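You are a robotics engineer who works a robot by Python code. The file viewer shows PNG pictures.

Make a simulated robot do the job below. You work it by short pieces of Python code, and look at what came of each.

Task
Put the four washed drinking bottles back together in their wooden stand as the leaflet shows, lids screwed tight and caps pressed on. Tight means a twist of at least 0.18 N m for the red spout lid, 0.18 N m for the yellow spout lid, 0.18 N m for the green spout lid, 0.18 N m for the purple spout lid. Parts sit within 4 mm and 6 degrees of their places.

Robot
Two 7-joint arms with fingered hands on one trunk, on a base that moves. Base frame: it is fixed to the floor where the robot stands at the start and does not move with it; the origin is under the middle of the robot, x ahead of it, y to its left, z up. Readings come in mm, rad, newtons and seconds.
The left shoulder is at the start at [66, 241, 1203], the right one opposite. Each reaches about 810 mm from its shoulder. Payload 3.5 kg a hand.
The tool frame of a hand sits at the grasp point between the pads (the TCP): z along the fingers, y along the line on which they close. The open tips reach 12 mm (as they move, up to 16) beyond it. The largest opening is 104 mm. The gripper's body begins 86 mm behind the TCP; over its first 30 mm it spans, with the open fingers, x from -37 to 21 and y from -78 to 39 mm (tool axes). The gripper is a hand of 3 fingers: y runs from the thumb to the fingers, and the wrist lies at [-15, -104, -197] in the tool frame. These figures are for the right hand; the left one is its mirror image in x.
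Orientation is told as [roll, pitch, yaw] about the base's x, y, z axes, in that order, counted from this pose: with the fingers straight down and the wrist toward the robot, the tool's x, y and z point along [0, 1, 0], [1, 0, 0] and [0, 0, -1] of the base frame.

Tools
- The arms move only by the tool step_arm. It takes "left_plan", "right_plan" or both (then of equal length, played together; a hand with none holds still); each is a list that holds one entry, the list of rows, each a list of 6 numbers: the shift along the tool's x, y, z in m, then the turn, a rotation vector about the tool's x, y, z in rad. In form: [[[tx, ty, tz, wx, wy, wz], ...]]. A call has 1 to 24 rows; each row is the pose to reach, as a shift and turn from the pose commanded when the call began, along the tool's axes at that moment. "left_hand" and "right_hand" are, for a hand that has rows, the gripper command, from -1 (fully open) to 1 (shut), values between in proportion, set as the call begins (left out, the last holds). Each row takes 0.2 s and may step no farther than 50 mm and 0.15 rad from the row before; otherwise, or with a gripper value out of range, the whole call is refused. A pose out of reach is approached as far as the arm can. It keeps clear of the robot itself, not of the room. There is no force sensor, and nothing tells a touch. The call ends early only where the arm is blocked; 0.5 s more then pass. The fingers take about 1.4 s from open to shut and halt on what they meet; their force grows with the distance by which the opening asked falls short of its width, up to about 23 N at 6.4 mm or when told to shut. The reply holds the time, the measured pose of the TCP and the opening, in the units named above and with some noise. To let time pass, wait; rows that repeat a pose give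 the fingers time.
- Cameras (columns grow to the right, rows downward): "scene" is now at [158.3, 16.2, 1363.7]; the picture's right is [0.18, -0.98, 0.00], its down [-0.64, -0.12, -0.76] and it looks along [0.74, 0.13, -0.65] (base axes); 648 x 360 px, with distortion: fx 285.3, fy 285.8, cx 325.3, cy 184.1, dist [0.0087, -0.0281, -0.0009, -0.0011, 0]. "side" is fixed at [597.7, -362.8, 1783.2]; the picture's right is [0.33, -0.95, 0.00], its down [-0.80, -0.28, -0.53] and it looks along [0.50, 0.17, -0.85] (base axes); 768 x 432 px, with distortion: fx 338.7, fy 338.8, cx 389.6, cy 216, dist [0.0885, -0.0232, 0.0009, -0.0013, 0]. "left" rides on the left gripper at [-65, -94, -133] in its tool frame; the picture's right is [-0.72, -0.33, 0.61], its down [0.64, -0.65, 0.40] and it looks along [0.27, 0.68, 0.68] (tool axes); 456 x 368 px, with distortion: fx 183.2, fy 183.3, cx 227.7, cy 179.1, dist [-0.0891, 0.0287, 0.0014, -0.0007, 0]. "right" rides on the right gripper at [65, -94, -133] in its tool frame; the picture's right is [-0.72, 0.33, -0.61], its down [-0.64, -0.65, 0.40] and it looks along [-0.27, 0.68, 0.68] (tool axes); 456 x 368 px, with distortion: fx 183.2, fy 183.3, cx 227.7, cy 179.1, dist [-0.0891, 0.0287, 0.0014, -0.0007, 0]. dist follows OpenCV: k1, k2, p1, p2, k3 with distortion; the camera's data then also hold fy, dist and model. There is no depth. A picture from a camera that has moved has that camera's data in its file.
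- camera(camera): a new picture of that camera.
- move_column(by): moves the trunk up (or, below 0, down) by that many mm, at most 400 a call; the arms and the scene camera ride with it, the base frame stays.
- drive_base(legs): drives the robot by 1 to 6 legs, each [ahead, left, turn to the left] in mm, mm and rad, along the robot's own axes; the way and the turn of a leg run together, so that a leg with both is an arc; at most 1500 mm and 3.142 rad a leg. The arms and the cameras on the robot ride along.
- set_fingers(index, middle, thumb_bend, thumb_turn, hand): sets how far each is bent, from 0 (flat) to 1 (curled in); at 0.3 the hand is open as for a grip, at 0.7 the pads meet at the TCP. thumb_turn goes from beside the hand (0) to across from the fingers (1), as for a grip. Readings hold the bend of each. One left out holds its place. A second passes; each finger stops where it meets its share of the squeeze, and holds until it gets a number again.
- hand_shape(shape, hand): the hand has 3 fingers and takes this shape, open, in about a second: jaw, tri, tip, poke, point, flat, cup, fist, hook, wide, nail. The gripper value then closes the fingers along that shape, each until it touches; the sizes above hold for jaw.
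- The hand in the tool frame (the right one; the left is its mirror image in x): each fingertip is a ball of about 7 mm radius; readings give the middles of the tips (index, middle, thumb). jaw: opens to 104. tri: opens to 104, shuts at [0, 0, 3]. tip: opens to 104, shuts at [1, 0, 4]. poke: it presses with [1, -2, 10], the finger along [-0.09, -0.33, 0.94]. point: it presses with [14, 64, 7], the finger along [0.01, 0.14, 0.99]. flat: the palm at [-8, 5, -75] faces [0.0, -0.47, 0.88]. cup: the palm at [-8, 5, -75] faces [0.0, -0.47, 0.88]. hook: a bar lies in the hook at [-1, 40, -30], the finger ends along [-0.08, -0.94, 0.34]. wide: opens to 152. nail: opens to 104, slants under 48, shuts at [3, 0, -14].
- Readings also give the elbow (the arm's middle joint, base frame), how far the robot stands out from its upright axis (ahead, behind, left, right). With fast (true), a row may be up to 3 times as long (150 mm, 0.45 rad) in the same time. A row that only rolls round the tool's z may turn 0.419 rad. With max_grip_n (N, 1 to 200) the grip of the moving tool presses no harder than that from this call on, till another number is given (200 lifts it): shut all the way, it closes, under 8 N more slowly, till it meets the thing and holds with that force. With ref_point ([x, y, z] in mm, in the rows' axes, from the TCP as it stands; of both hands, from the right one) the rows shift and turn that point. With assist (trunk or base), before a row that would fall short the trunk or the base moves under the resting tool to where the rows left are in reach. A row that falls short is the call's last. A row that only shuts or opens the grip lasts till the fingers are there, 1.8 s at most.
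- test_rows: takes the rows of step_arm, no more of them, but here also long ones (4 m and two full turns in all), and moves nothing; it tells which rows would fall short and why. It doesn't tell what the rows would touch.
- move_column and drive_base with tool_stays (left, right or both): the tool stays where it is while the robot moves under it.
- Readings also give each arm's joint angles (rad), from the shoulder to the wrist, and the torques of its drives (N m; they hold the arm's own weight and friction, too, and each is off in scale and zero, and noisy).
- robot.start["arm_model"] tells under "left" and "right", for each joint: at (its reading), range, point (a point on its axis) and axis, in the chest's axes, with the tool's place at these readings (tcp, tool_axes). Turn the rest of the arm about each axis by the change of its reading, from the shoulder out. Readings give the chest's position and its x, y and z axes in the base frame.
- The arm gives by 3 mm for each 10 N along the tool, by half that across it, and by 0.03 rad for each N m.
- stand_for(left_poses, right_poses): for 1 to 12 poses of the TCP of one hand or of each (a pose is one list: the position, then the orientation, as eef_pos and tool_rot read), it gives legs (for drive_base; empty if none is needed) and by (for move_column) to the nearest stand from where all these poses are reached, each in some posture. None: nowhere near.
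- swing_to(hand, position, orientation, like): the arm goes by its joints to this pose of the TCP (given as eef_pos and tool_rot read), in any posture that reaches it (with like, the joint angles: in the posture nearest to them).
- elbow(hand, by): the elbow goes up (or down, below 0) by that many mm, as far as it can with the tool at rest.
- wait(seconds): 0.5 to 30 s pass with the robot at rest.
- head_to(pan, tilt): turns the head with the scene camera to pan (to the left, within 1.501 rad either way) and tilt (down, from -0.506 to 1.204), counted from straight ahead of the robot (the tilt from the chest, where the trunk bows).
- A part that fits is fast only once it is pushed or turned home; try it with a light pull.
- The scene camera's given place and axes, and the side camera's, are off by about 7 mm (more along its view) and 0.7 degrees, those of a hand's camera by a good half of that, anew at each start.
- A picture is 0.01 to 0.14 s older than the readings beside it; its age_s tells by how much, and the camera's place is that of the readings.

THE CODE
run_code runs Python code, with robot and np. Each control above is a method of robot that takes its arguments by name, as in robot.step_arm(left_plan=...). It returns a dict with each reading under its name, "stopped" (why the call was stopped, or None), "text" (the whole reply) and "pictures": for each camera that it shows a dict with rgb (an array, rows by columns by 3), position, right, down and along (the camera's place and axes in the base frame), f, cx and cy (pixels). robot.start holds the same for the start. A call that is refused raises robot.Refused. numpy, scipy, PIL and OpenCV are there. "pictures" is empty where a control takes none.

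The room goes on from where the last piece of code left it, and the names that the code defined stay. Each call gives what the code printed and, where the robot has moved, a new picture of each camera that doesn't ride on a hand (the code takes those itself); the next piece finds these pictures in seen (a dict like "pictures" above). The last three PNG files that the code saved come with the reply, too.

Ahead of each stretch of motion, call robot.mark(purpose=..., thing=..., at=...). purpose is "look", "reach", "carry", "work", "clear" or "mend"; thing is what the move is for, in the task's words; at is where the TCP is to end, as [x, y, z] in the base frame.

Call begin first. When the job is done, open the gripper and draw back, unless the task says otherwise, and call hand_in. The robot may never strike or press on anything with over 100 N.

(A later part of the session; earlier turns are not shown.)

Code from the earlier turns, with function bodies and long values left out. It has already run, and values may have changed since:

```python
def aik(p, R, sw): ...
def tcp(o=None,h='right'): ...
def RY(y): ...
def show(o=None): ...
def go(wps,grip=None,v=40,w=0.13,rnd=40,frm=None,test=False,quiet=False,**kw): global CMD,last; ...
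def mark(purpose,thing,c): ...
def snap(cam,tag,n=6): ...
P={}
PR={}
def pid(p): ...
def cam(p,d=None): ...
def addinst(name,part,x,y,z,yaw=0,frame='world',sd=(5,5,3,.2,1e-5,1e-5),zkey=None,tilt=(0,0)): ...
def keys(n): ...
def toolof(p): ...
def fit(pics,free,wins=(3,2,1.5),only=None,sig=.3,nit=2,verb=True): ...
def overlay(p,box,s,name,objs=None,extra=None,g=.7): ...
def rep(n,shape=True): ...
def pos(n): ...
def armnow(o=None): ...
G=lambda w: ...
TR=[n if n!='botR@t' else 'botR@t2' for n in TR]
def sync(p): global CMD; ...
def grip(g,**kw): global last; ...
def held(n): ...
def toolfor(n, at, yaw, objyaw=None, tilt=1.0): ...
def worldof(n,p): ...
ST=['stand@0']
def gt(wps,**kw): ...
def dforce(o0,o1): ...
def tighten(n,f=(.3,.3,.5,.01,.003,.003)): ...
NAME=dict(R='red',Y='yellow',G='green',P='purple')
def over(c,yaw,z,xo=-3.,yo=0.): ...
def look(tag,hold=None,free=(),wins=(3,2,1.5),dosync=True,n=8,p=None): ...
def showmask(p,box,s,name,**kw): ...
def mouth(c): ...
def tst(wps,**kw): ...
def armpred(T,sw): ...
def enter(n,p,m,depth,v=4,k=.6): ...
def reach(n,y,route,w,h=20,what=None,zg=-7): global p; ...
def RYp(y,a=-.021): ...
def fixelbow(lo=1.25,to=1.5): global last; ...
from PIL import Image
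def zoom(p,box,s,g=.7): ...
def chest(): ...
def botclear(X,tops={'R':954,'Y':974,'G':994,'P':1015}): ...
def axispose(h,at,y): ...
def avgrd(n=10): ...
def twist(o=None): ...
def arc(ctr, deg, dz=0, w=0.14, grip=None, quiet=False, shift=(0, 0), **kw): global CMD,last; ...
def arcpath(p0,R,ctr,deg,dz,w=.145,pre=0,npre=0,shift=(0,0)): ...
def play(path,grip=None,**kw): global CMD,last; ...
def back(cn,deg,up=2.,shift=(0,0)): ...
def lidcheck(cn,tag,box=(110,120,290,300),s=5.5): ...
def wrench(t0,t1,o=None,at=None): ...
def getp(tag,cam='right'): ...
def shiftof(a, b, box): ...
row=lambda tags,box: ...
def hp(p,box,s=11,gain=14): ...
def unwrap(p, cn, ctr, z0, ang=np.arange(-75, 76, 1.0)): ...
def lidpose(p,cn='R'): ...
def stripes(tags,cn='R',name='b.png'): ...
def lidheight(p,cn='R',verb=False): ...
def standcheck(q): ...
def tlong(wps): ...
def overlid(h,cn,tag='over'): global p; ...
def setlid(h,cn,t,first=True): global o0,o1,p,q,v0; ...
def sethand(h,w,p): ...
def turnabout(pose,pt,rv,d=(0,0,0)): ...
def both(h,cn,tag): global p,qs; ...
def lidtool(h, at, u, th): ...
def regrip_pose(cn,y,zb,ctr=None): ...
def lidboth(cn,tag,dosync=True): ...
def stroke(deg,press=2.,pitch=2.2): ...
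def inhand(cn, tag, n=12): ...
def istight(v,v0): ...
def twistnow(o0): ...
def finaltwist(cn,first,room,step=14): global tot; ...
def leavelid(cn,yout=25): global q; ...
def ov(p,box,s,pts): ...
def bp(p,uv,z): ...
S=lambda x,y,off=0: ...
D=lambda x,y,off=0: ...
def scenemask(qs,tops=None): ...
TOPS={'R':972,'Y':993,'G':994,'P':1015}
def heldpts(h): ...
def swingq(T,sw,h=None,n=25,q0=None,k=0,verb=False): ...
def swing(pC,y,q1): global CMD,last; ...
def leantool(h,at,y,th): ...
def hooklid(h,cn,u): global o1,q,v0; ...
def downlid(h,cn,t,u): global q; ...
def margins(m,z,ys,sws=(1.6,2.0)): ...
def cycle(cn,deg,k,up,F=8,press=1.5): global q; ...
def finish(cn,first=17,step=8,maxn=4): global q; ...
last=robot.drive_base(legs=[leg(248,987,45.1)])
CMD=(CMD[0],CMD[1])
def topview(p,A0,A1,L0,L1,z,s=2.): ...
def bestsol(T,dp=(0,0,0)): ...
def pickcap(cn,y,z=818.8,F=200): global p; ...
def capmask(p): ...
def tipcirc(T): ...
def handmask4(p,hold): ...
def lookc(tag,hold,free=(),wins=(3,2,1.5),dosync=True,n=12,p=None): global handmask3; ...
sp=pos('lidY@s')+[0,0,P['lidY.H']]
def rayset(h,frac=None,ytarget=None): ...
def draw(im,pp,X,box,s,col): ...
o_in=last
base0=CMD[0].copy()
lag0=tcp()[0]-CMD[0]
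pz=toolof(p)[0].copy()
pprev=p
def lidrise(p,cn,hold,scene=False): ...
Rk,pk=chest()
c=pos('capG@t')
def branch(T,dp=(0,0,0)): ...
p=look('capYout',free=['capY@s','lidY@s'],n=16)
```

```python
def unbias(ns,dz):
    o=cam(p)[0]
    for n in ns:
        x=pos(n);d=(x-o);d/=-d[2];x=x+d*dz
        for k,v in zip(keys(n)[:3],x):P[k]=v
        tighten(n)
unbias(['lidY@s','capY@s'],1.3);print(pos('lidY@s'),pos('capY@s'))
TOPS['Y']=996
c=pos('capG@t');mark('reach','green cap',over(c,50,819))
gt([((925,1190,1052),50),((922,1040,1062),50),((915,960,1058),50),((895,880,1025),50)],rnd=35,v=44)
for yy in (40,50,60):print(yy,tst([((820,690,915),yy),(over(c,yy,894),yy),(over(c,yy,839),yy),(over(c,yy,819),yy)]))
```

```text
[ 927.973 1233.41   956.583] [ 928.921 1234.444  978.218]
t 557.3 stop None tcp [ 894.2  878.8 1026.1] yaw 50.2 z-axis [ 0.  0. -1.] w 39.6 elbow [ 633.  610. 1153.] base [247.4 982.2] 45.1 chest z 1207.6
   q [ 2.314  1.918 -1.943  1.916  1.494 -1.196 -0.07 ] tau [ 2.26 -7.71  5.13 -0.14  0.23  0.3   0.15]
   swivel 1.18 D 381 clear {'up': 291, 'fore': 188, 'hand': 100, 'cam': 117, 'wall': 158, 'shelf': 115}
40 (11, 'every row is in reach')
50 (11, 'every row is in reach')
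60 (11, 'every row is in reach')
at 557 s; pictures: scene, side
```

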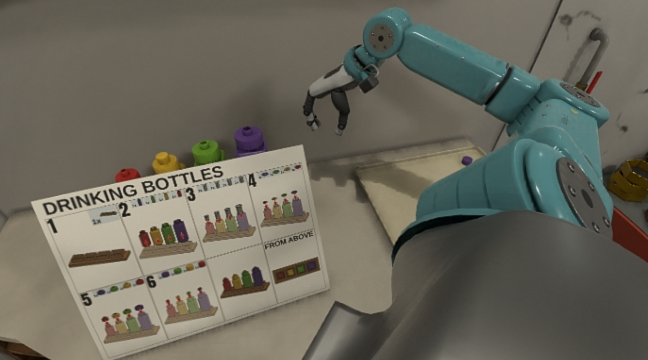

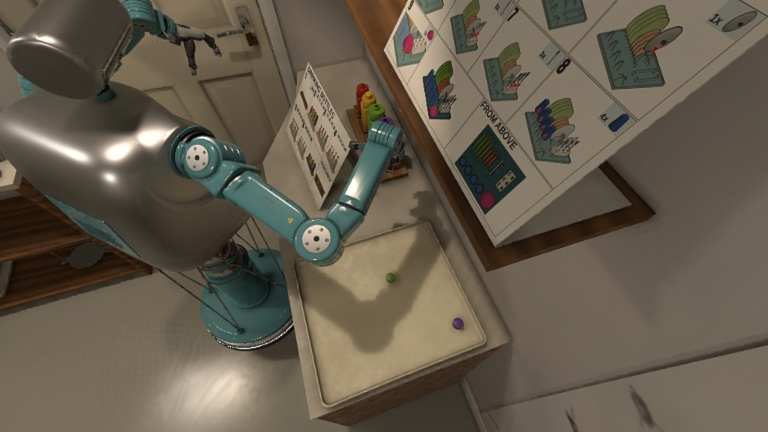

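```python
y=50;cn='G'
d=reach('capG@t',y,[((820,690,915),y)],40,h=20,what='green cap',zg=0)
print(pos('capG@t'))
```

```text
t 559.8 stop None tcp [788.2 621.6 840.5] yaw 50.2 z-axis [-0.001 -0.002 -1.   ] w 39.6 elbow [ 463.  575. 1102.] base [247.4 982.2] 45.1 chest z 1205.8
   q [ 2.093  2.498 -2.03   1.548  1.854 -1.025 -1.161] tau [-2.94 -4.27  5.03  1.    0.57  0.03  0.19]
   swivel 1.37 D 455 clear {'up': 314, 'fore': 372, 'hand': 305, 'cam': 331, 'wall': 263, 'shelf': 309}
capGpre/right 219 rms 0.65 dpic [-0.447  0.878 -0.665  0.933 -0.016  0.815]
   poor fit: {'stand@0': 0.77}
capG@t x=791.7(0.3) y=619.8(0.2) z=804.4(1.0)
   sync: actual-cmd [-1.86 -0.4   0.94] [-1.7  0.2  2.5]  reading-actual [0.08 0.16 0.25]
moved [-0.526 -0.128  0.   ]
[791.733 619.773 804.378]
at 560 s; pictures: scene, side, b.png
```

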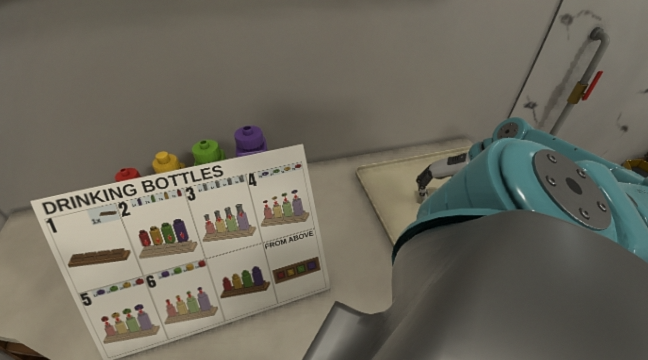

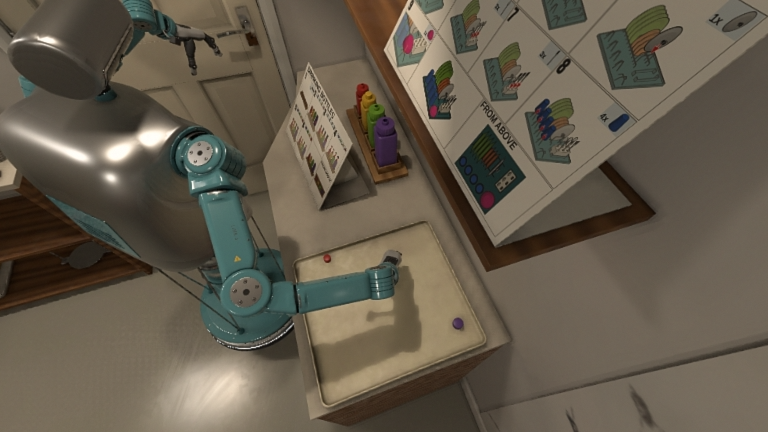

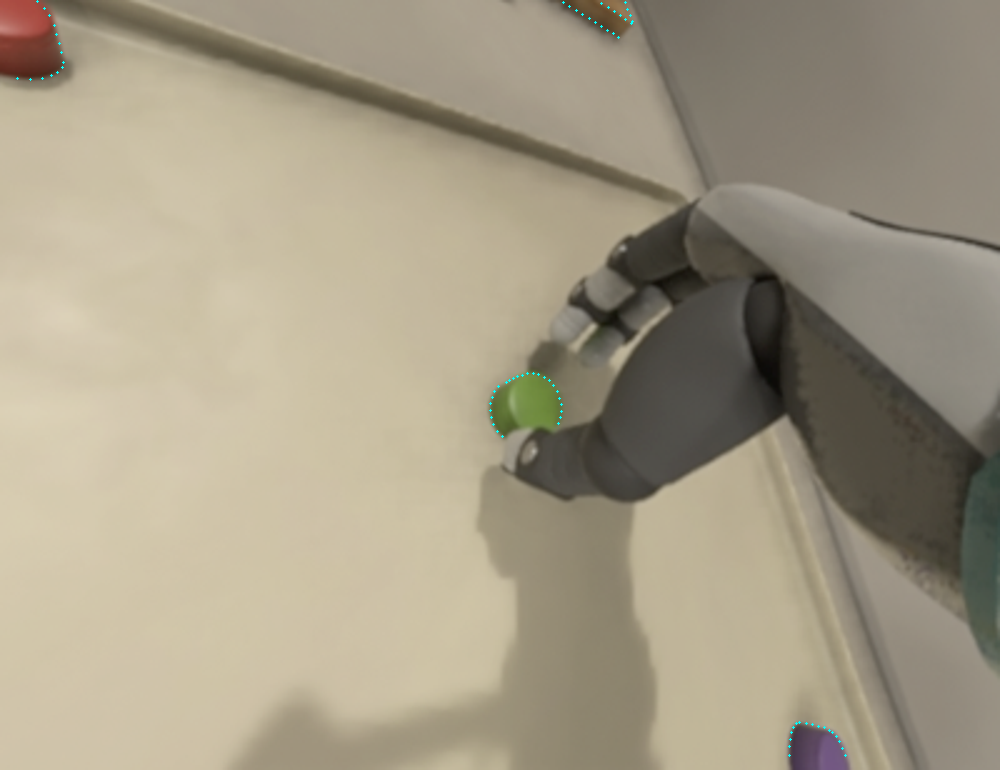

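```python
def pickcap(cn,y,z=818.8,F=12):
    global p
    n='cap%s@t'%cn;c=pos(n);want=np.array([-2.5,.8,z-c[2]])
    go([(over(c,y,z+4,-2.5,.8),RYp(y,-.01)),(over(c,y,z,-2.5,.8),RYp(y,-.01))],v=8,rnd=1);print('lag',tcp()[0]-CMD[0])
    p=look(n[:-2]+'low',dosync=False);v=toolof(p)[1].T@(c-toolof(p)[0]);print('cap in tool',v)
    if abs(v[0]+2.5)>1.8 or abs(v[2]-want[2])>1.5:
        d=toolof(p)[1]@(v-want);go([(CMD[0]+.9*d,CMD[1])],v=3);p=look(n[:-2]+'low',dosync=False);v=toolof(p)[1].T@(c-toolof(p)[0]);print('cap in tool',v)
    grip(1.0,max_grip_n=F);mark('carry',NAME[cn]+' cap',pos('lid%s@s'%cn)+[0,0,35])
    go([(CMD[0]+[0,0,40],CMD[1])],v=14);cc,r=tipcirc(last['right_fingertips']);print(last['right_fingertips'],cc,r)
    h='cap%s@h'%cn;addinst(h,'cap'+cn,-2.8,cc[1]+.5,v[2]-.7,frame='hand',sd=(1.5,1.5,1,1e-5,.04,.04),tilt=(0.01,0));TR.remove(n)
    p=lookc(h[:-2]+'lift',h,wins=(4,3,2,1.5),n=16);showmask(p,(190,185,255,240),14,'a.png');return h
h=pickcap('G',y)
```

```text
t 561.1 stop None tcp [790.4 621.1 820.2] yaw 49.6 z-axis [ 0.003  0.005 -1.   ] w 39.6 elbow [ 475.  575. 1114.] base [247.4 982.2] 45.1 chest z 1206.3
   q [ 2.049  2.45  -2.131  1.494  1.97  -0.911 -1.241] tau [-3.05 -4.36  4.92  0.56  0.63 -0.01  0.21]
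lag [1.146 0.312 1.4  ]
capGlow/right 171 rms 0.66 dpic [-0.841  0.472 -0.535  0.025 -0.483  2.3  ]
   poor fit: {'stand@0': 0.77}
cap in tool [-2.628 -0.239 14.814]
   grip t 562.4 w 20.2 [[6.3, 16.2, 4.0], [-10.7, 17.1, 3.7], [-0.4, -18.0, 2.6]] None
t 563.9 stop None tcp [790.8 621.4 859. ] yaw 49.6 z-axis [ 0.003  0.005 -1.   ] w 17.9 elbow [ 465.  566. 1134.] base [247.4 982.2] 45.1 chest z 1206.3
   q [ 1.957  2.459 -2.018  1.571  1.984 -0.949 -1.173] tau [-3.59 -3.27  5.31  0.04  0.75 -0.07  0.16]
[[5.8, 14.9, 4.3], [-10.7, 17.1, 3.7], [-0.1, -17.5, 3.1]] [-4.576  0.052] 18.11413978225204
capGlift/right 242 rms 0.66 dpic [ 0.332  0.939 -0.125  0.782  1.67  -0.7  ]
   poor fit: {'stand@0': 0.77}
capG@h x=-3.3(0.4) y=1.0(0.7) z=13.5(0.8) ax=0.0034(33.2) ay=0.0040(29.7)
   held pts,rms (21, np.float64(0.19017386239700038))
   sync: actual-cmd [ 0.49 -0.22 -0.69] [-0.2  3.  -7. ]  reading-actual [1.04 0.86 0.89]
at 564 s; pictures: scene, side, a.png
```

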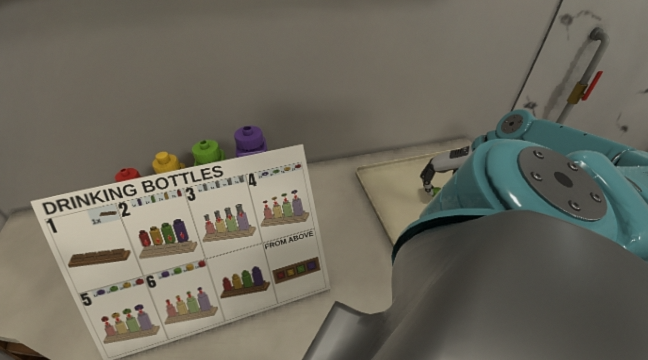

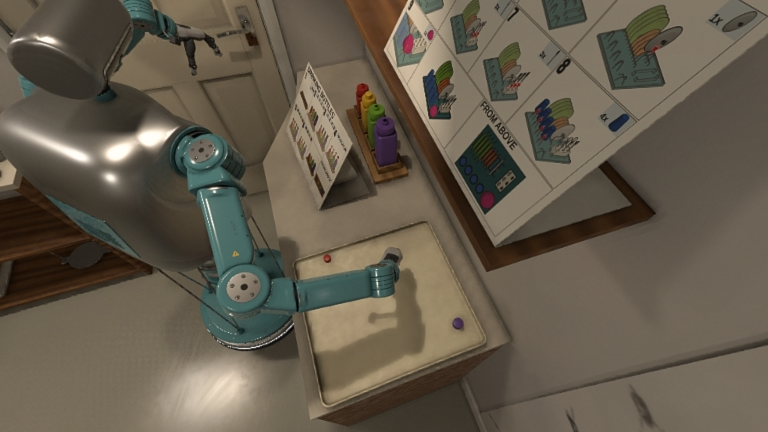

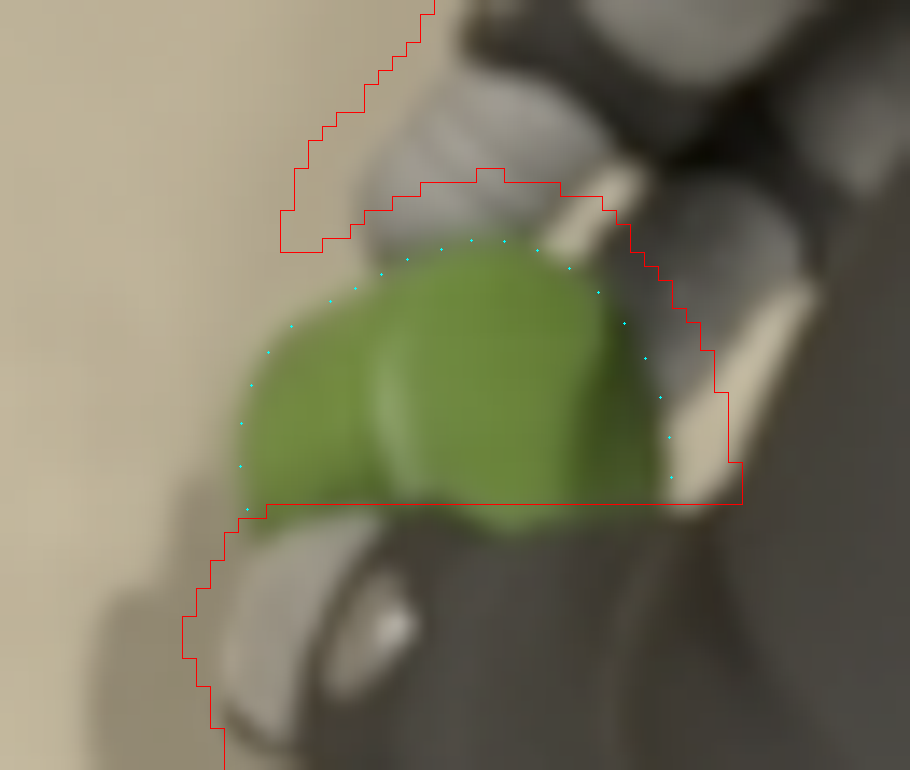

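```python
tighten(h,(1,.6,1,1e-5,.03,.03))
sp=pos('lidG@s')+[0,0,P['lidG.H']];print(sp)
T=toolfor(h,sp+[0,0,12],y,tilt=0)
W1=[((840,740,935),y),((912,920,1058),y),((922,1000,1064),y)];W2=[((926,1080,1062),y),(T[0]+[0,-5,17],y),T]
print(tst(W1+W2))
gt(W1,rnd=50,v=44)
fixelbow(1.25,1.5)
gt(W2,rnd=20,v=30)
p=lookc('capGover',h,n=16);showmask(p,(150,160,290,290),7,'a.png')
print(worldof(h,p)[0]-sp,last['right_fingertips'])
```

```text
[ 927.731 1143.844 1010.558]
(16, 'every row is in reach')
t 566.8 stop None tcp [ 919.5  999.  1062.2] yaw 50.1 z-axis [ 0.008 -0.    -1.   ] w 19.8 elbow [ 709.  680. 1210.] base [247.4 982.2] 45.1 chest z 1207.6
   q [ 1.677  1.517 -1.361  1.806  1.47  -1.119  0.227] tau [ 5.4   0.27  5.31 -0.49  0.03  0.45  0.15]
   swivel 1.36 D 405 clear {'up': 252, 'fore': 168, 'hand': 109, 'cam': 109, 'wall': 134, 'shelf': 75}
t 568.7 stop None tcp [ 922.3 1145.4 1035.6] yaw 50.1 z-axis [ 0.008 -0.    -1.   ] w 19.4 elbow [ 760.  796. 1206.] base [247.4 982.2] 45.1 chest z 1208.3
   q [ 1.686  1.093 -1.457  1.595  1.281 -1.084  0.471] tau [ 9.02  0.42  5.49 -0.57 -0.06  0.43  0.16]
   swivel 1.45 D 447 clear {'up': 161, 'fore': 119, 'hand': 108, 'cam': 85, 'wall': 130, 'shelf': 102}
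capGover/right 952 rms 0.56 dpic [-0.079 -0.036 -0.561 -0.005 -0.559  0.21 ]
   poor fit: {'botG@s': 0.96, 'botP@s': 1.11, 'capY@s': 0.73}
capG@h x=-3.7(0.3) y=1.1(0.5) z=12.6(0.6) ax=-0.0024(26.4) ay=0.0075(24.9)
   held pts,rms (21, np.float64(0.2650028321620199))
   sync: actual-cmd [-1.56  0.94 -0.03] [-1.2 -6.3  0.9]  reading-actual [-0.66 -0.75 -0.4 ]
[-1.155  0.786 12.879] [[5.8, 14.9, 4.3], [-11.2, 15.6, 2.4], [-0.1, -17.5, 3.1]]
at 569 s; pictures: scene, side, a.png
```

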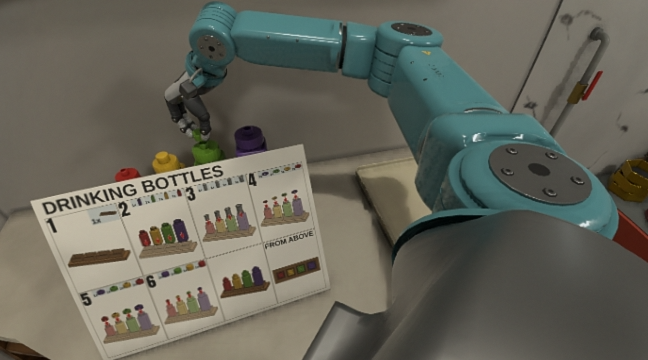

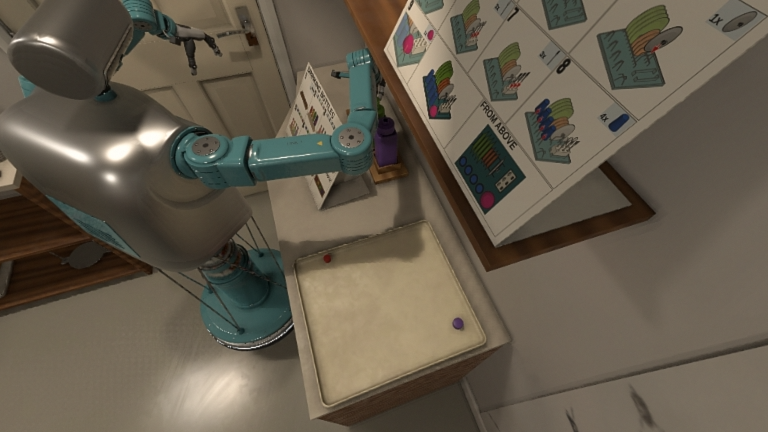

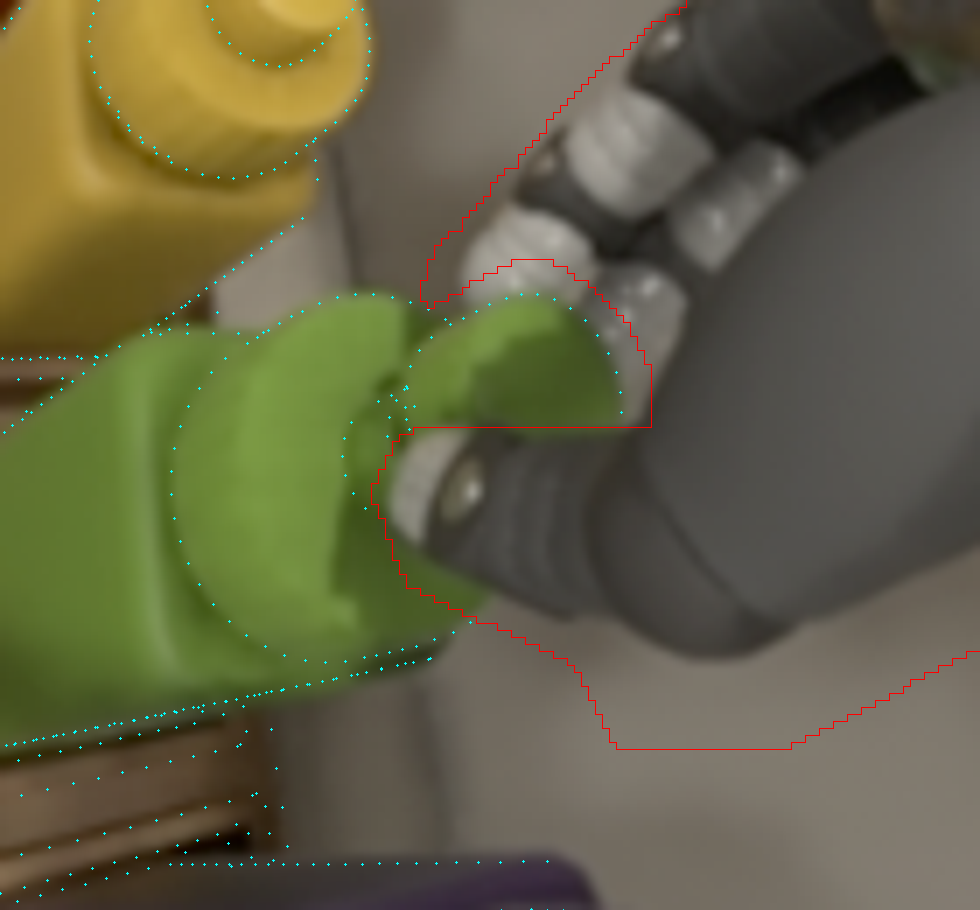

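```python
for b in('botG@s','botP@s'):
    print({k:(round(P[k],3),PR[k][1]) for k in keys(b)[:6]})
    for k,s in zip([b+'.x',b+'.y',b+'.yaw'],(.7,.7,.04)):PR[k]=(P[k],s)
for w in(3,2,1.5):
    st=fit([p],lambda k:k.startswith((pid(p)+'.',h+'.'))or k in[b+e for b in('botG@s','botP@s') for e in('.x','.y','.yaw')],wins=(w,),verb=w==1.5)
print({n:(v[0],round(float(v[1]),2)) for(i,n),v in st.items()})
for b in('botG@s','botP@s'):rep(b,False);tighten(b) if False else None
sync(p);print(worldof(h,p)[0]-sp,held(h)[0])
lag,f=enter(h,p,sp,5,v=4,k=.7)
p=lookc('capGin',h,n=16,dosync=False);showmask(p,(150,160,290,290),7,'a.png')
print(worldof(h,p)[0]-sp,'actual-cmd',toolof(p)[0]-CMD[0])
```

```text
{'botG@s.x': (928.351, 1.5), 'botG@s.y': (1144.256, 1.5), 'floor.z': (824.546, 0.5), 'botG@s.yaw': (-0.009, 0.04), 'botG@s.ax': (0.0, 1e-05), 'botG@s.ay': (0.0, 1e-05)}
{'botP@s.x': (925.069, 1.5), 'botP@s.y': (1047.494, 1.5), 'floor.z': (824.546, 0.5), 'botP@s.yaw': (-0.031, 0.04), 'botP@s.ax': (0.0, 1e-05), 'botP@s.ay': (0.0, 1e-05)}
capGover/right 983 rms 0.44 dpic [-0.098  0.06  -0.625  0.184 -0.449  0.004]
{'stand@0': (399, 0.4), 'botR@s': (47, 0.5), 'botY@s': (57, 0.43), 'botG@s': (104, 0.45), 'botP@s': (61, 0.54), 'lidR@s': (79, 0.38), 'lidY@s': (44, 0.51), 'lidG@s': (51, 0.46), 'lidP@s': (87, 0.41), 'capY@s': (33, 0.74), 'capG@h': (21, 0.27)}
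botG@s x=926.6(0.2) y=1142.7(0.1) z=824.5(1.0) yaw=-0.0142(4.4)
botP@s x=925.6(0.2) y=1049.5(0.3) z=824.5(1.0) yaw=-0.0604(11.0)
   sync: actual-cmd [-0.03 -0.08  0.02] [ 0.  -0.2  0.2]  reading-actual [-0.63 -0.67 -0.42]
[-1.178  0.706 12.895] [-3.651  1.101 12.593]
t 570.4 stop None tcp [ 924.1 1145.7 1017.3] yaw 50.0 z-axis [ 0.009  0.    -1.   ] w 18.7 elbow [ 760.  798. 1199.] base [247.4 982.2] 45.1 chest z 1208.3
   q [ 1.648  1.096 -1.464  1.597  1.258 -1.044  0.48 ] tau [ 8.88  0.99  5.56 -0.46  0.    0.35  0.14]
lag [-0.059  0.32  -0.826] force [ 0.472  0.708 -0.392] [[5.8, 14.9, 4.3], [-11.5, 17.0, 4.2], [-0.1, -17.5, 3.1]]
capGin/right 932 rms 0.46 dpic [-0.029  0.047 -0.168 -1.424 -0.575 -0.318]
   poor fit: {'capY@s': 0.75}
capG@h x=-3.9(0.4) y=1.2(0.5) z=12.6(0.6) ax=0.0056(27.0) ay=0.0018(25.7)
   held pts,rms (19, np.float64(0.18996310453206847))
[ 0.096  0.137 -4.764] actual-cmd [-0.18   0.184  0.218]
at 570 s; pictures: scene, side, a.png
```

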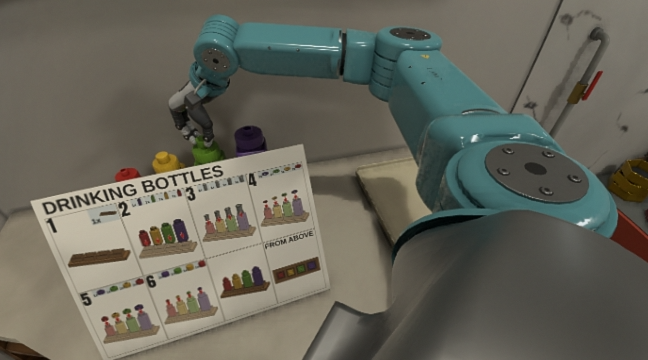

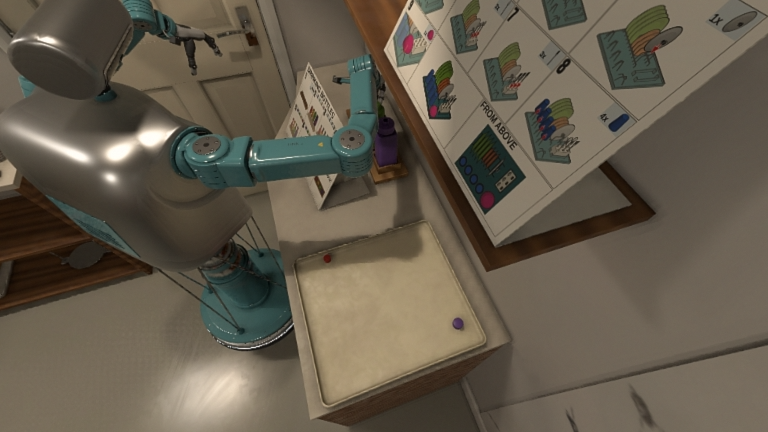

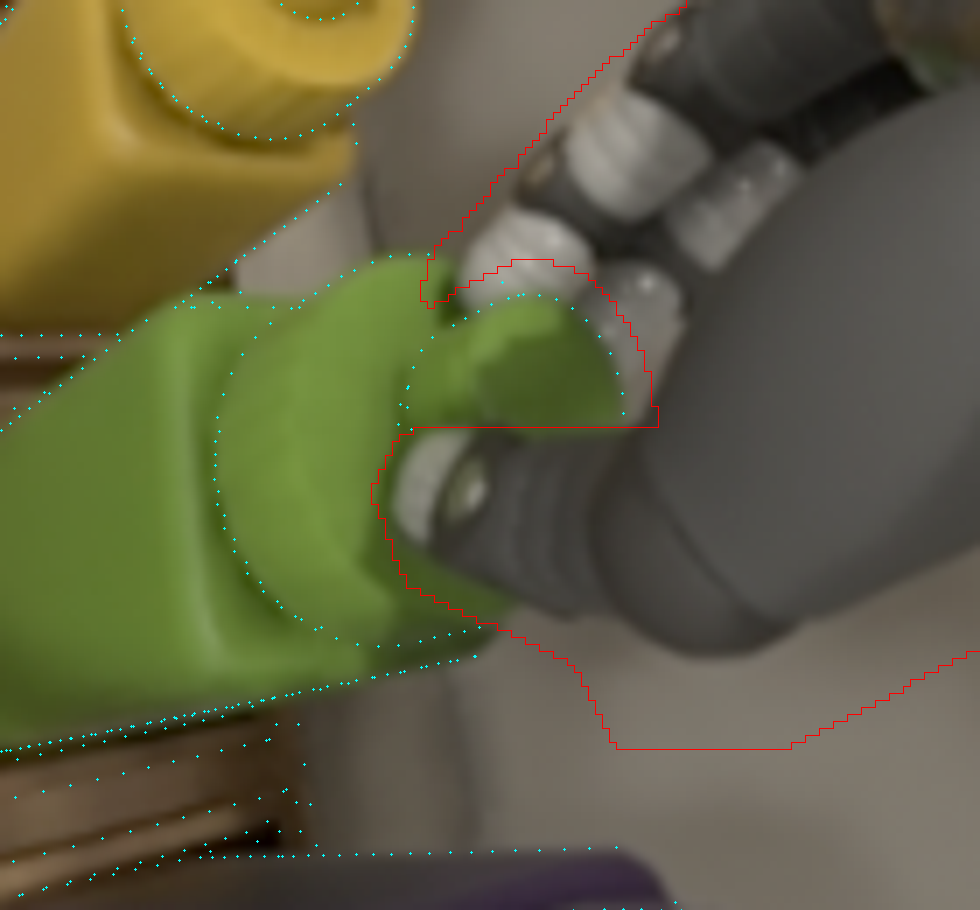

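```python
def presscap(cn,h,extra=13):
    global p,o_in,base0,lag0
    mark('work',NAME[cn]+' cap',CMD[0]+[0,0,-7]);o_in=last;base0=CMD[0].copy();lag0=tcp()[0]-CMD[0]
    d=11.2+(worldof(h,p)[0]-sp)[2]
    go([(base0+[0,0,-d-extra],CMD[1])],v=3,grip=1.0,max_grip_n=200)
    print('lag',tcp()[0]-CMD[0]-lag0,'force',dforce(o_in,last),last['right_fingertips'])
    p=lookc('cap%sp'%cn,h,n=16,dosync=False);showmask(p,(150,160,290,290),7,'a.png')
    print('cap - spout top',worldof(h,p)[0]-sp,'actual-cmd',toolof(p)[0]-CMD[0])
presscap('G',h)
```

```text
t 572.3 stop None tcp [ 923.5 1144.2 1009.8] yaw 50.3 z-axis [ 0.014  0.009 -1.   ] w 17.9 elbow [ 761.  796. 1196.] base [247.5 982.2] 45.1 chest z 1206.9
   q [ 1.623  1.1   -1.463  1.599  1.244 -1.014  0.487] tau [ 2.81 -0.1   0.23 -1.22  0.43 -0.89 -0.06]
lag [-0.535 -1.488 11.936] force [-0.078 -0.239 12.667] [[5.7, 13.4, 3.4], [-11.8, 15.7, 2.4], [-0.2, -15.7, 2.6]]
capGp/right 914 rms 0.48 dpic [-0.164 -0.045  0.938 -1.097 -0.479  2.494]
   poor fit: {'capY@s': 0.76}
capG@h x=-4.6(0.4) y=1.3(0.5) z=11.6(0.6) ax=0.0013(27.0) ay=0.0070(25.7)
   held pts,rms (20, np.float64(0.38000757056614687))
cap - spout top [  0.224   0.138 -11.6  ] actual-cmd [-0.696  0.517 11.865]
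at 572 s; pictures: scene, side, a.png
```

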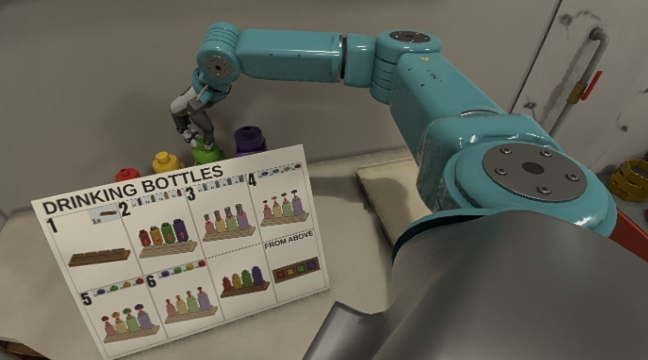

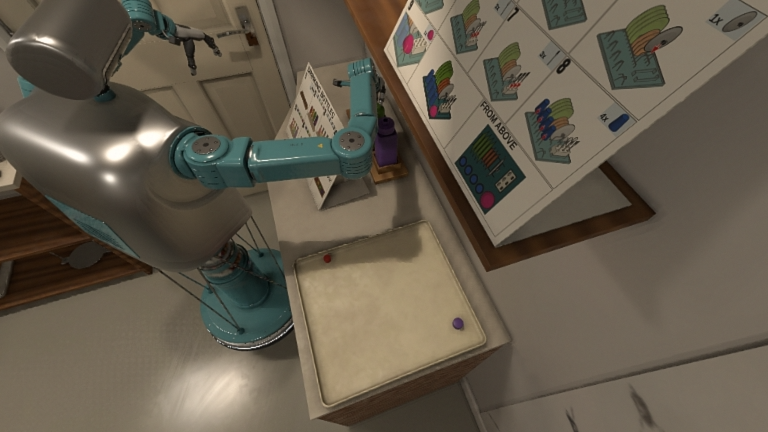

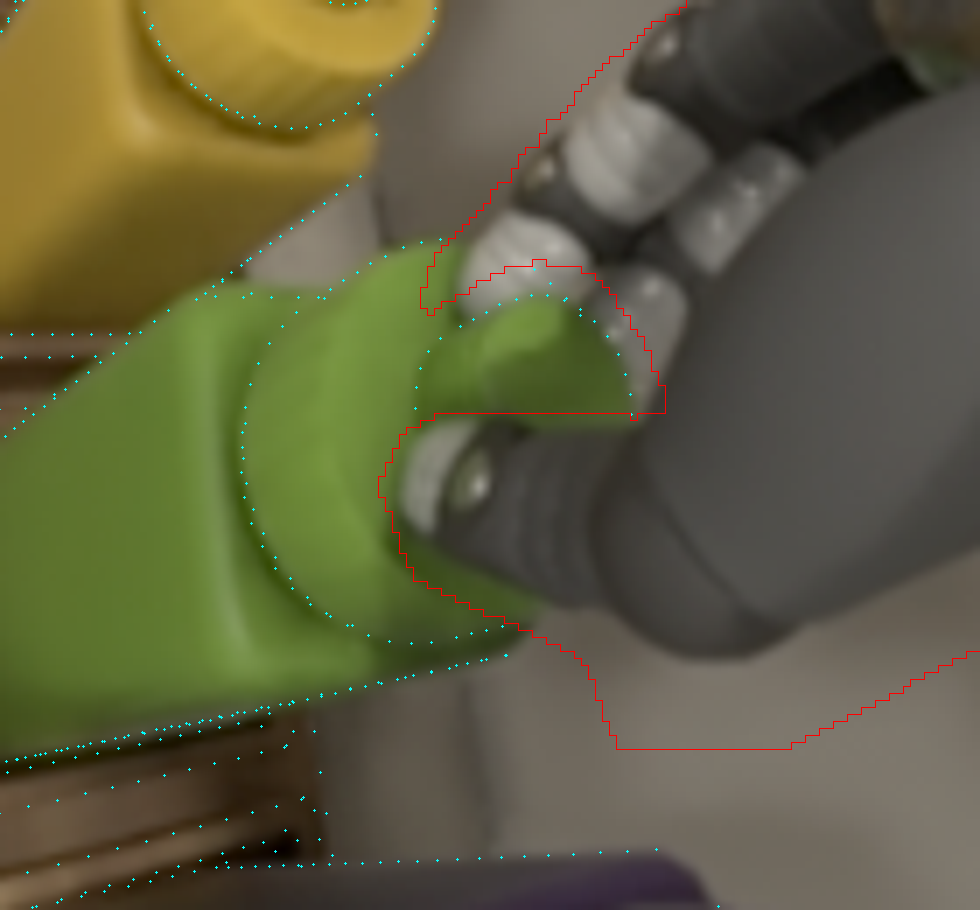

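```python
def pullcap(cn,h,up=6.5):
    global p,pz,pprev
    pz=toolof(p)[0].copy();pprev=p
    go([(np.r_[base0[:2],pz[2]+up],CMD[1])],v=6)
    print('lag',tcp()[0]-CMD[0]-lag0,'force',dforce(o_in,last),last['right_fingertips'])
    p=snap('right','cap%spull'%cn,16);box=(150,160,290,290)
    Image.fromarray(np.hstack([zoom(pprev,box,6),zoom(p,box,6)])).save('a.png')
    print('TCP rose',tcp()[0]-tcp(pprev['rd'])[0]);lidrise(p,cn,h)
go([(CMD[0]+[0,0,-6],CMD[1])],v=3);print('force',dforce(o_in,last))
p=lookc('capGp2',h,n=12,dosync=False);print('cap - spout top',worldof(h,p)[0]-sp)
pullcap('G',h,7.5)
```

```text
t 573.3 stop None tcp [ 922.7 1146.  1009.5] yaw 50.1 z-axis [ 0.015  0.012 -1.   ] w 18.1 elbow [ 763.  794. 1195.] base [247.4 982.2] 45.1 chest z 1206.4
   q [ 1.62   1.098 -1.461  1.599  1.241 -1.011  0.49 ] tau [-1.33 -1.2  -2.66 -1.01  0.72 -1.2  -0.12]
force [-0.705 -2.817 21.058]
capGp2/right 912 rms 0.49 dpic [ 0.423 -0.1   -0.036  0.468 -2.415  1.247]
   poor fit: {'botP@s': 0.66, 'capY@s': 0.81}
capG@h x=-4.9(0.4) y=1.3(0.5) z=11.4(0.6) ax=0.0024(27.0) ay=0.0031(25.6)
   held pts,rms (20, np.float64(0.42186078988894155))
cap - spout top [  0.061   0.335 -11.589]
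t 574.8 stop None tcp [ 924.1 1146.3 1018.5] yaw 50.3 z-axis [ 0.011  0.001 -1.   ] w 17.8 elbow [ 760.  797. 1196.] base [247.4 982.2] 45.1 chest z 1206.4
   q [ 1.635  1.098 -1.447  1.6    1.253 -1.047  0.478] tau [ 9.31  1.12  5.61 -0.24  0.03  0.28  0.18]
lag [-0.005  0.64   1.517] force [ 0.6    0.591 -0.821] [[5.9, 13.7, 4.4], [-10.7, 16.8, 3.9], [-0.8, -15.9, 2.0]]
TCP rose [1.388 0.308 9.   ]
capGpull/right 679 rms 0.43 dpic [ 0.36  -1.037  0.097 -0.055 -0.912  1.321]
   start 0 lid moved [0.2 0.2 0.9] (42, np.float64(0.7174938765976978))
   start 4 lid moved [2.1 0.4 3.4] (37, np.float64(0.43454803302898026))
at 575 s; pictures: scene, side, a.png
```

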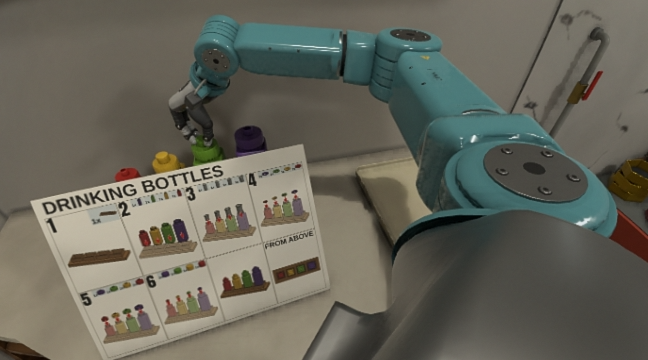

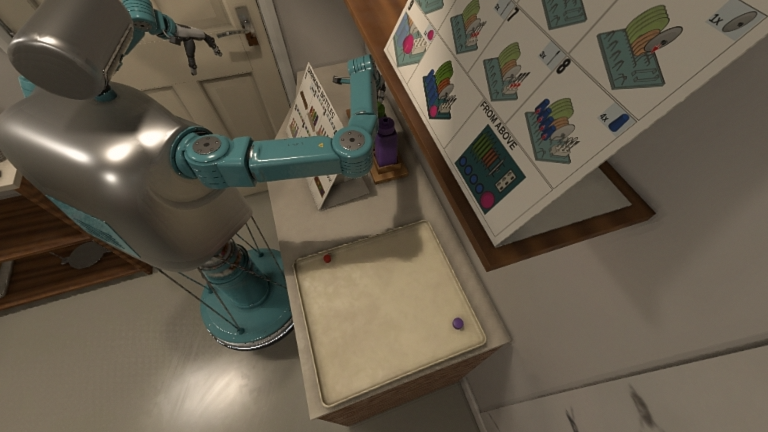

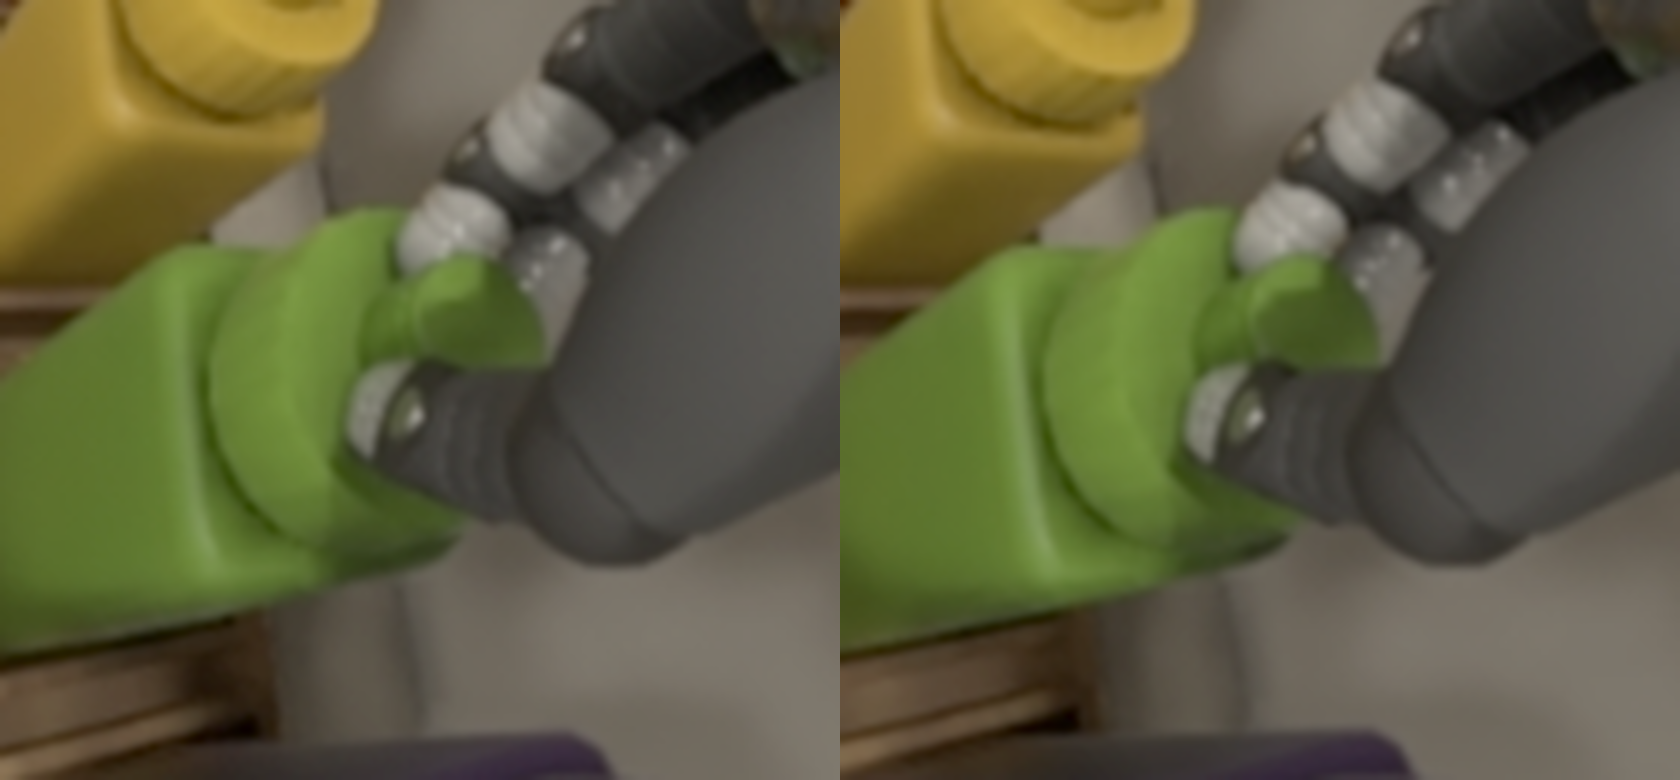

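```python
def letgo(cn,wnext,zup,at):
    global p
    go([(np.r_[base0[:2],pz[2]-2.5],CMD[1])],v=4)
    print('lag',tcp()[0]-CMD[0]-lag0,'force',dforce(o_in,last))
    mark('clear',NAME[cn]+' cap',at)
    grip(G(wnext))
    go([(np.r_[tcp()[0][:2],zup],CMD[1])],v=20)
    n='cap%s@s'%cn;l='lid%s@s'%cn;z0=pos(l)[2]
    addinst(n,'cap'+cn,sp[0],sp[1],sp[2]-12,sd=(1,1,2,1e-5,.03,.03));ST.append(n)
    p=look('cap%sout'%cn,free=[n,l],n=16);overlay(p,(130,160,270,290),7,'a.png')
    print('cap-lid',pos(n)-pos(l),'lid moved',pos(l)+[0,0,P['lid%s.H'%cn]]-sp);unbias([l,n],pos(l)[2]-z0);print(pos(l),pos(n))
letgo('G',42,1046,[924,1145,1046]);TOPS['G']=1016
c=pos('capP@t')
for yy in (-50,-40,-30):print(yy,tst([((923,1090,1064),46),((915,960,1058),38),((895,880,1025),30),((895,600,930),yy+15),(over(c,yy,894),yy),(over(c,yy,839),yy),(over(c,yy,819),yy)]))
```

```text
t 576.0 stop None tcp [ 924.2 1145.2 1011.8] yaw 50.3 z-axis [ 0.013  0.003 -1.   ] w 17.6 elbow [ 763.  796. 1199.] base [247.4 982.2] 45.1 chest z 1206.2
   q [ 1.648  1.1   -1.491  1.599  1.253 -1.014  0.489] tau [ 7.73  0.43  4.68 -0.81  0.11  0.09  0.1 ]
lag [ 0.129 -0.483  4.817] force [ 0.099 -0.026  2.361]
   grip t 577.7 w 43.8 [[6.6, 27.8, 4.2], [-10.9, 27.1, 2.9], [0.0, -29.6, 2.8]] None
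t 579.2 stop None tcp [ 923.7 1144.4 1048.4] yaw 50.1 z-axis [ 0.01   0.001 -1.   ] w 43.0 elbow [ 763.  801. 1209.] base [247.4 982.2] 45.1 chest z 1206.1
   q [ 1.705  1.093 -1.449  1.592  1.297 -1.107  0.459] tau [ 9.43 -0.08  5.6  -0.24  0.1   0.24  0.18]
capGout/right 987 rms 0.47 dpic [-0.001 -0.555  1.113 -0.427  0.21  -0.906]
   poor fit: {'capY@s': 0.73, 'capG@s': 0.82}
capG@s x=927.5(0.8) y=1143.4(0.4) z=999.6(1.1) ax=0.0129(27.7) ay=-0.0017(29.5)
lidG@s x=926.5(0.4) y=1142.8(0.2) z=977.3(0.7) yaw=0.0000(10.0) ax=0.0002(4.0) ay=0.0004(4.0)
   sync: actual-cmd [-0.53  0.3   1.97] [ 1.3 -1.5  0.3]  reading-actual [ 0.34 -0.53  0.43]
cap-lid [ 0.995  0.56  22.292] lid moved [-1.226 -1.01   0.677]
[ 926.889 1142.931  976.631] [ 927.935 1143.505  998.924]
-50 (23, 'every row is in reach')
-40 (21, 'every row is in reach')
-30 (21, 'every row is in reach')
at 579 s; pictures: scene, side, a.png
```

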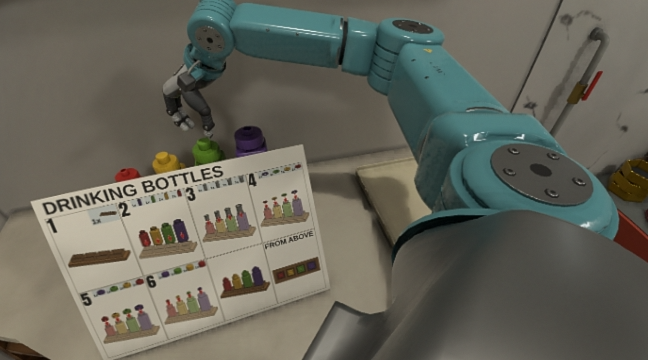

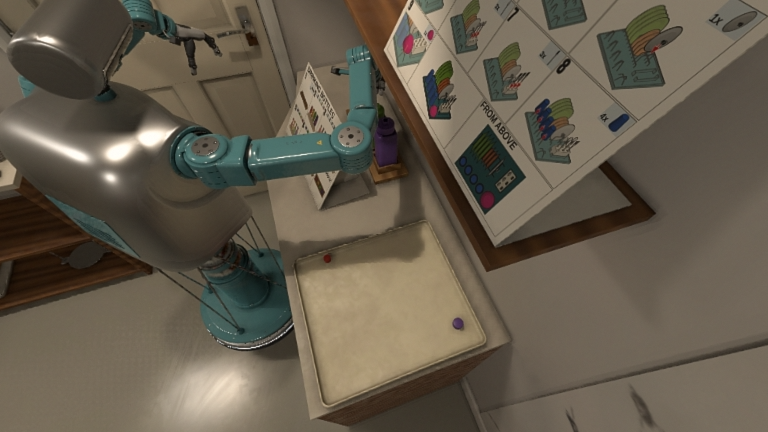

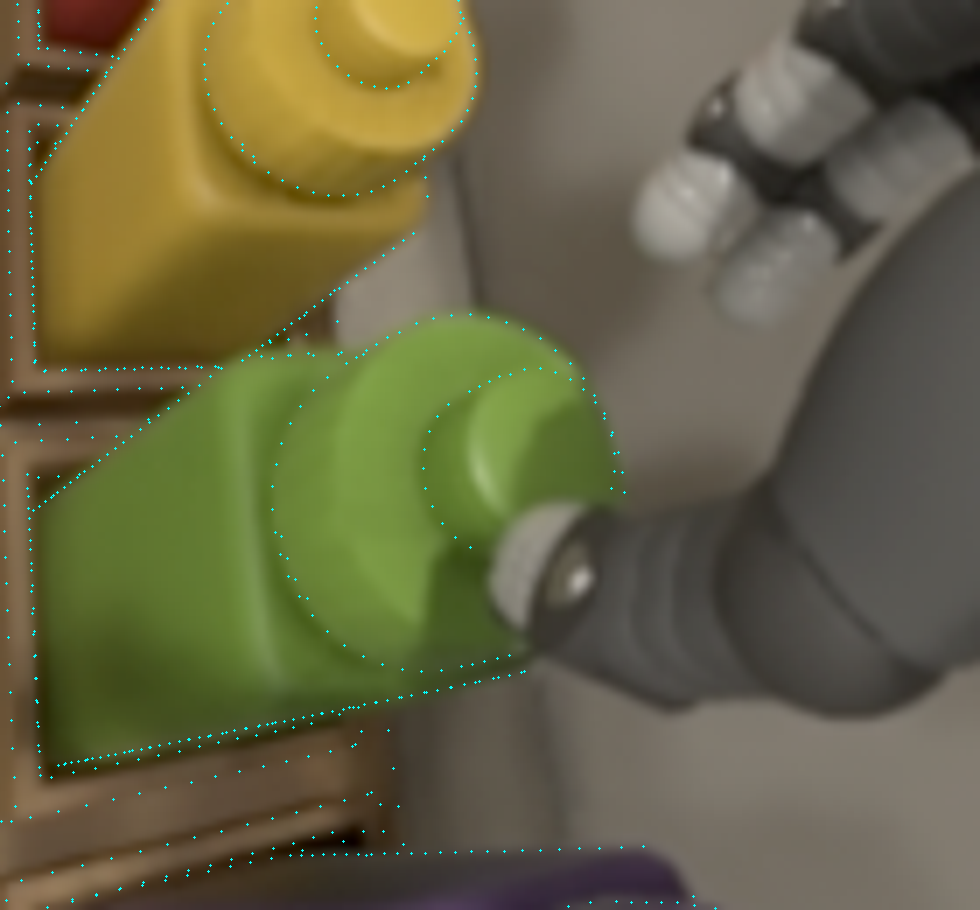

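```python
show();armnow();print(TR,[n for n in ST if n.startswith('cap')],CMD[0])
Rk,pk=chest();c=pos('capP@t');print(c)
for yy in (-50,-40,-30):
    print(yy,branch((over(c,yy,819),RY(yy))));print('    ',armpred((over(c,yy,819),RY(yy)),1.1))
spP=pos('lidP@s')+[0,0,P['lidP.H']]
for yy in (-30,0,20,40):
    print('at spout',yy,branch((over(spP,yy,1031),RY(yy))));print('    ',armpred((over(spP,yy,1031),RY(yy)),1.4))
```

```text
t 579.2 stop None tcp [ 923.7 1144.4 1048.4] yaw 50.1 z-axis [ 0.01   0.001 -1.   ] w 43.0 elbow [ 763.  801. 1209.] base [247.4 982.2] 45.1 chest z 1206.1
   q [ 1.705  1.093 -1.449  1.592  1.297 -1.107  0.459] tau [ 9.43 -0.08  5.6  -0.24  0.1   0.24  0.18]
   swivel 1.44 D 447 clear {'up': 163, 'fore': 123, 'hand': 114, 'cam': 97, 'wall': 131, 'shelf': 94}
['capR@t', 'capP@t'] ['capY@s', 'capG@s'] [ 923.392 1144.959 1047.967]
[925.914 428.574 804.378]
-50 0.20:-0.15 0.35:-0.07 0.50:0.01 0.65:0.09 0.80:0.18 0.95:0.26 1.10:0.33 1.25:0.26 1.40:0.19 1.55:0.12 1.70:0.06 1.85:-0.00 2.00:-0.06 2.15:-0.12 2.30:-0.16 2.45:-0.19 2.60:-0.19 2.75:-0.06 2.90:0.37
     (559, {'up': 283, 'fore': 321, 'hand': 410, 'cam': 398, 'wall': 147, 'shelf': 300})
-40 0.20:-0.11 0.35:-0.03 0.50:0.05 0.65:0.13 0.80:0.21 0.95:0.29 1.10:0.37 1.25:0.30 1.40:0.23 1.55:0.16 1.70:0.09 1.85:0.02 2.00:-0.04 2.15:-0.10 2.30:-0.16 2.45:-0.21 2.60:-0.25 2.75:-0.24 2.90:-0.25
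     (560, {'up': 286, 'fore': 327, 'hand': 423, 'cam': 395, 'wall': 158, 'shelf': 302})
-30 0.20:-0.08 0.35:-0.00 0.50:0.07 0.65:0.15 0.80:0.23 0.95:0.30 1.10:0.38 1.25:0.32 1.40:0.24 1.55:0.16 1.70:0.08 1.85:0.01 2.00:-0.07 2.15:-0.15 2.30:-0.23 2.45:-0.32 2.60:-0.40 2.75:-0.51
     (566, {'up': 286, 'fore': 328, 'hand': 437, 'cam': 396, 'wall': 167, 'shelf': 302})
at spout -30 0.20:-0.15 0.35:-0.18 0.50:-0.22 0.65:-0.20 0.80:-0.17 0.95:-0.13 1.10:-0.07 1.25:0.00 1.40:0.09 1.55:0.18 1.70:0.28 1.85:0.39 2.00:0.21 2.15:0.03 2.30:-0.13 2.45:-0.26 2.60:-0.39 2.75:-0.50
     (431, {'up': 133, 'fore': 101, 'hand': 92, 'cam': 115, 'wall': 167, 'shelf': 109})
at spout 0 0.50:0.01 0.65:0.04 0.80:0.09 0.95:0.16 1.10:0.23 1.25:0.32 1.40:0.41 1.55:0.51 1.70:0.52 1.85:0.22 2.00:-0.00 2.15:-0.18 2.30:-0.32 2.45:-0.43 2.60:-0.54
     (398, {'up': 175, 'fore': 109, 'hand': 89, 'cam': 88, 'wall': 174, 'shelf': 109})
at spout 20 0.50:0.15 0.65:0.21 0.80:0.28 0.95:0.37 1.10:0.46 1.25:0.56 1.40:0.66 1.55:0.66 1.70:0.35 1.85:0.04 2.00:-0.17 2.15:-0.33 2.30:-0.45 2.45:-0.55
     (394, {'up': 200, 'fore': 115, 'hand': 92, 'cam': 81, 'wall': 164, 'shelf': 109})
at spout 40 0.65:0.35 0.80:0.44 0.95:0.54 1.10:0.65 1.25:0.71 1.40:0.71 1.55:0.68 1.70:0.19 1.85:-0.10 2.00:-0.30 2.15:-0.43 2.30:-0.55
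     (405, {'up': 215, 'fore': 123, 'hand': 98, 'cam': 80, 'wall': 142, 'shelf': 109})
at 579 s; pictures: none, as the robot has not moved
```

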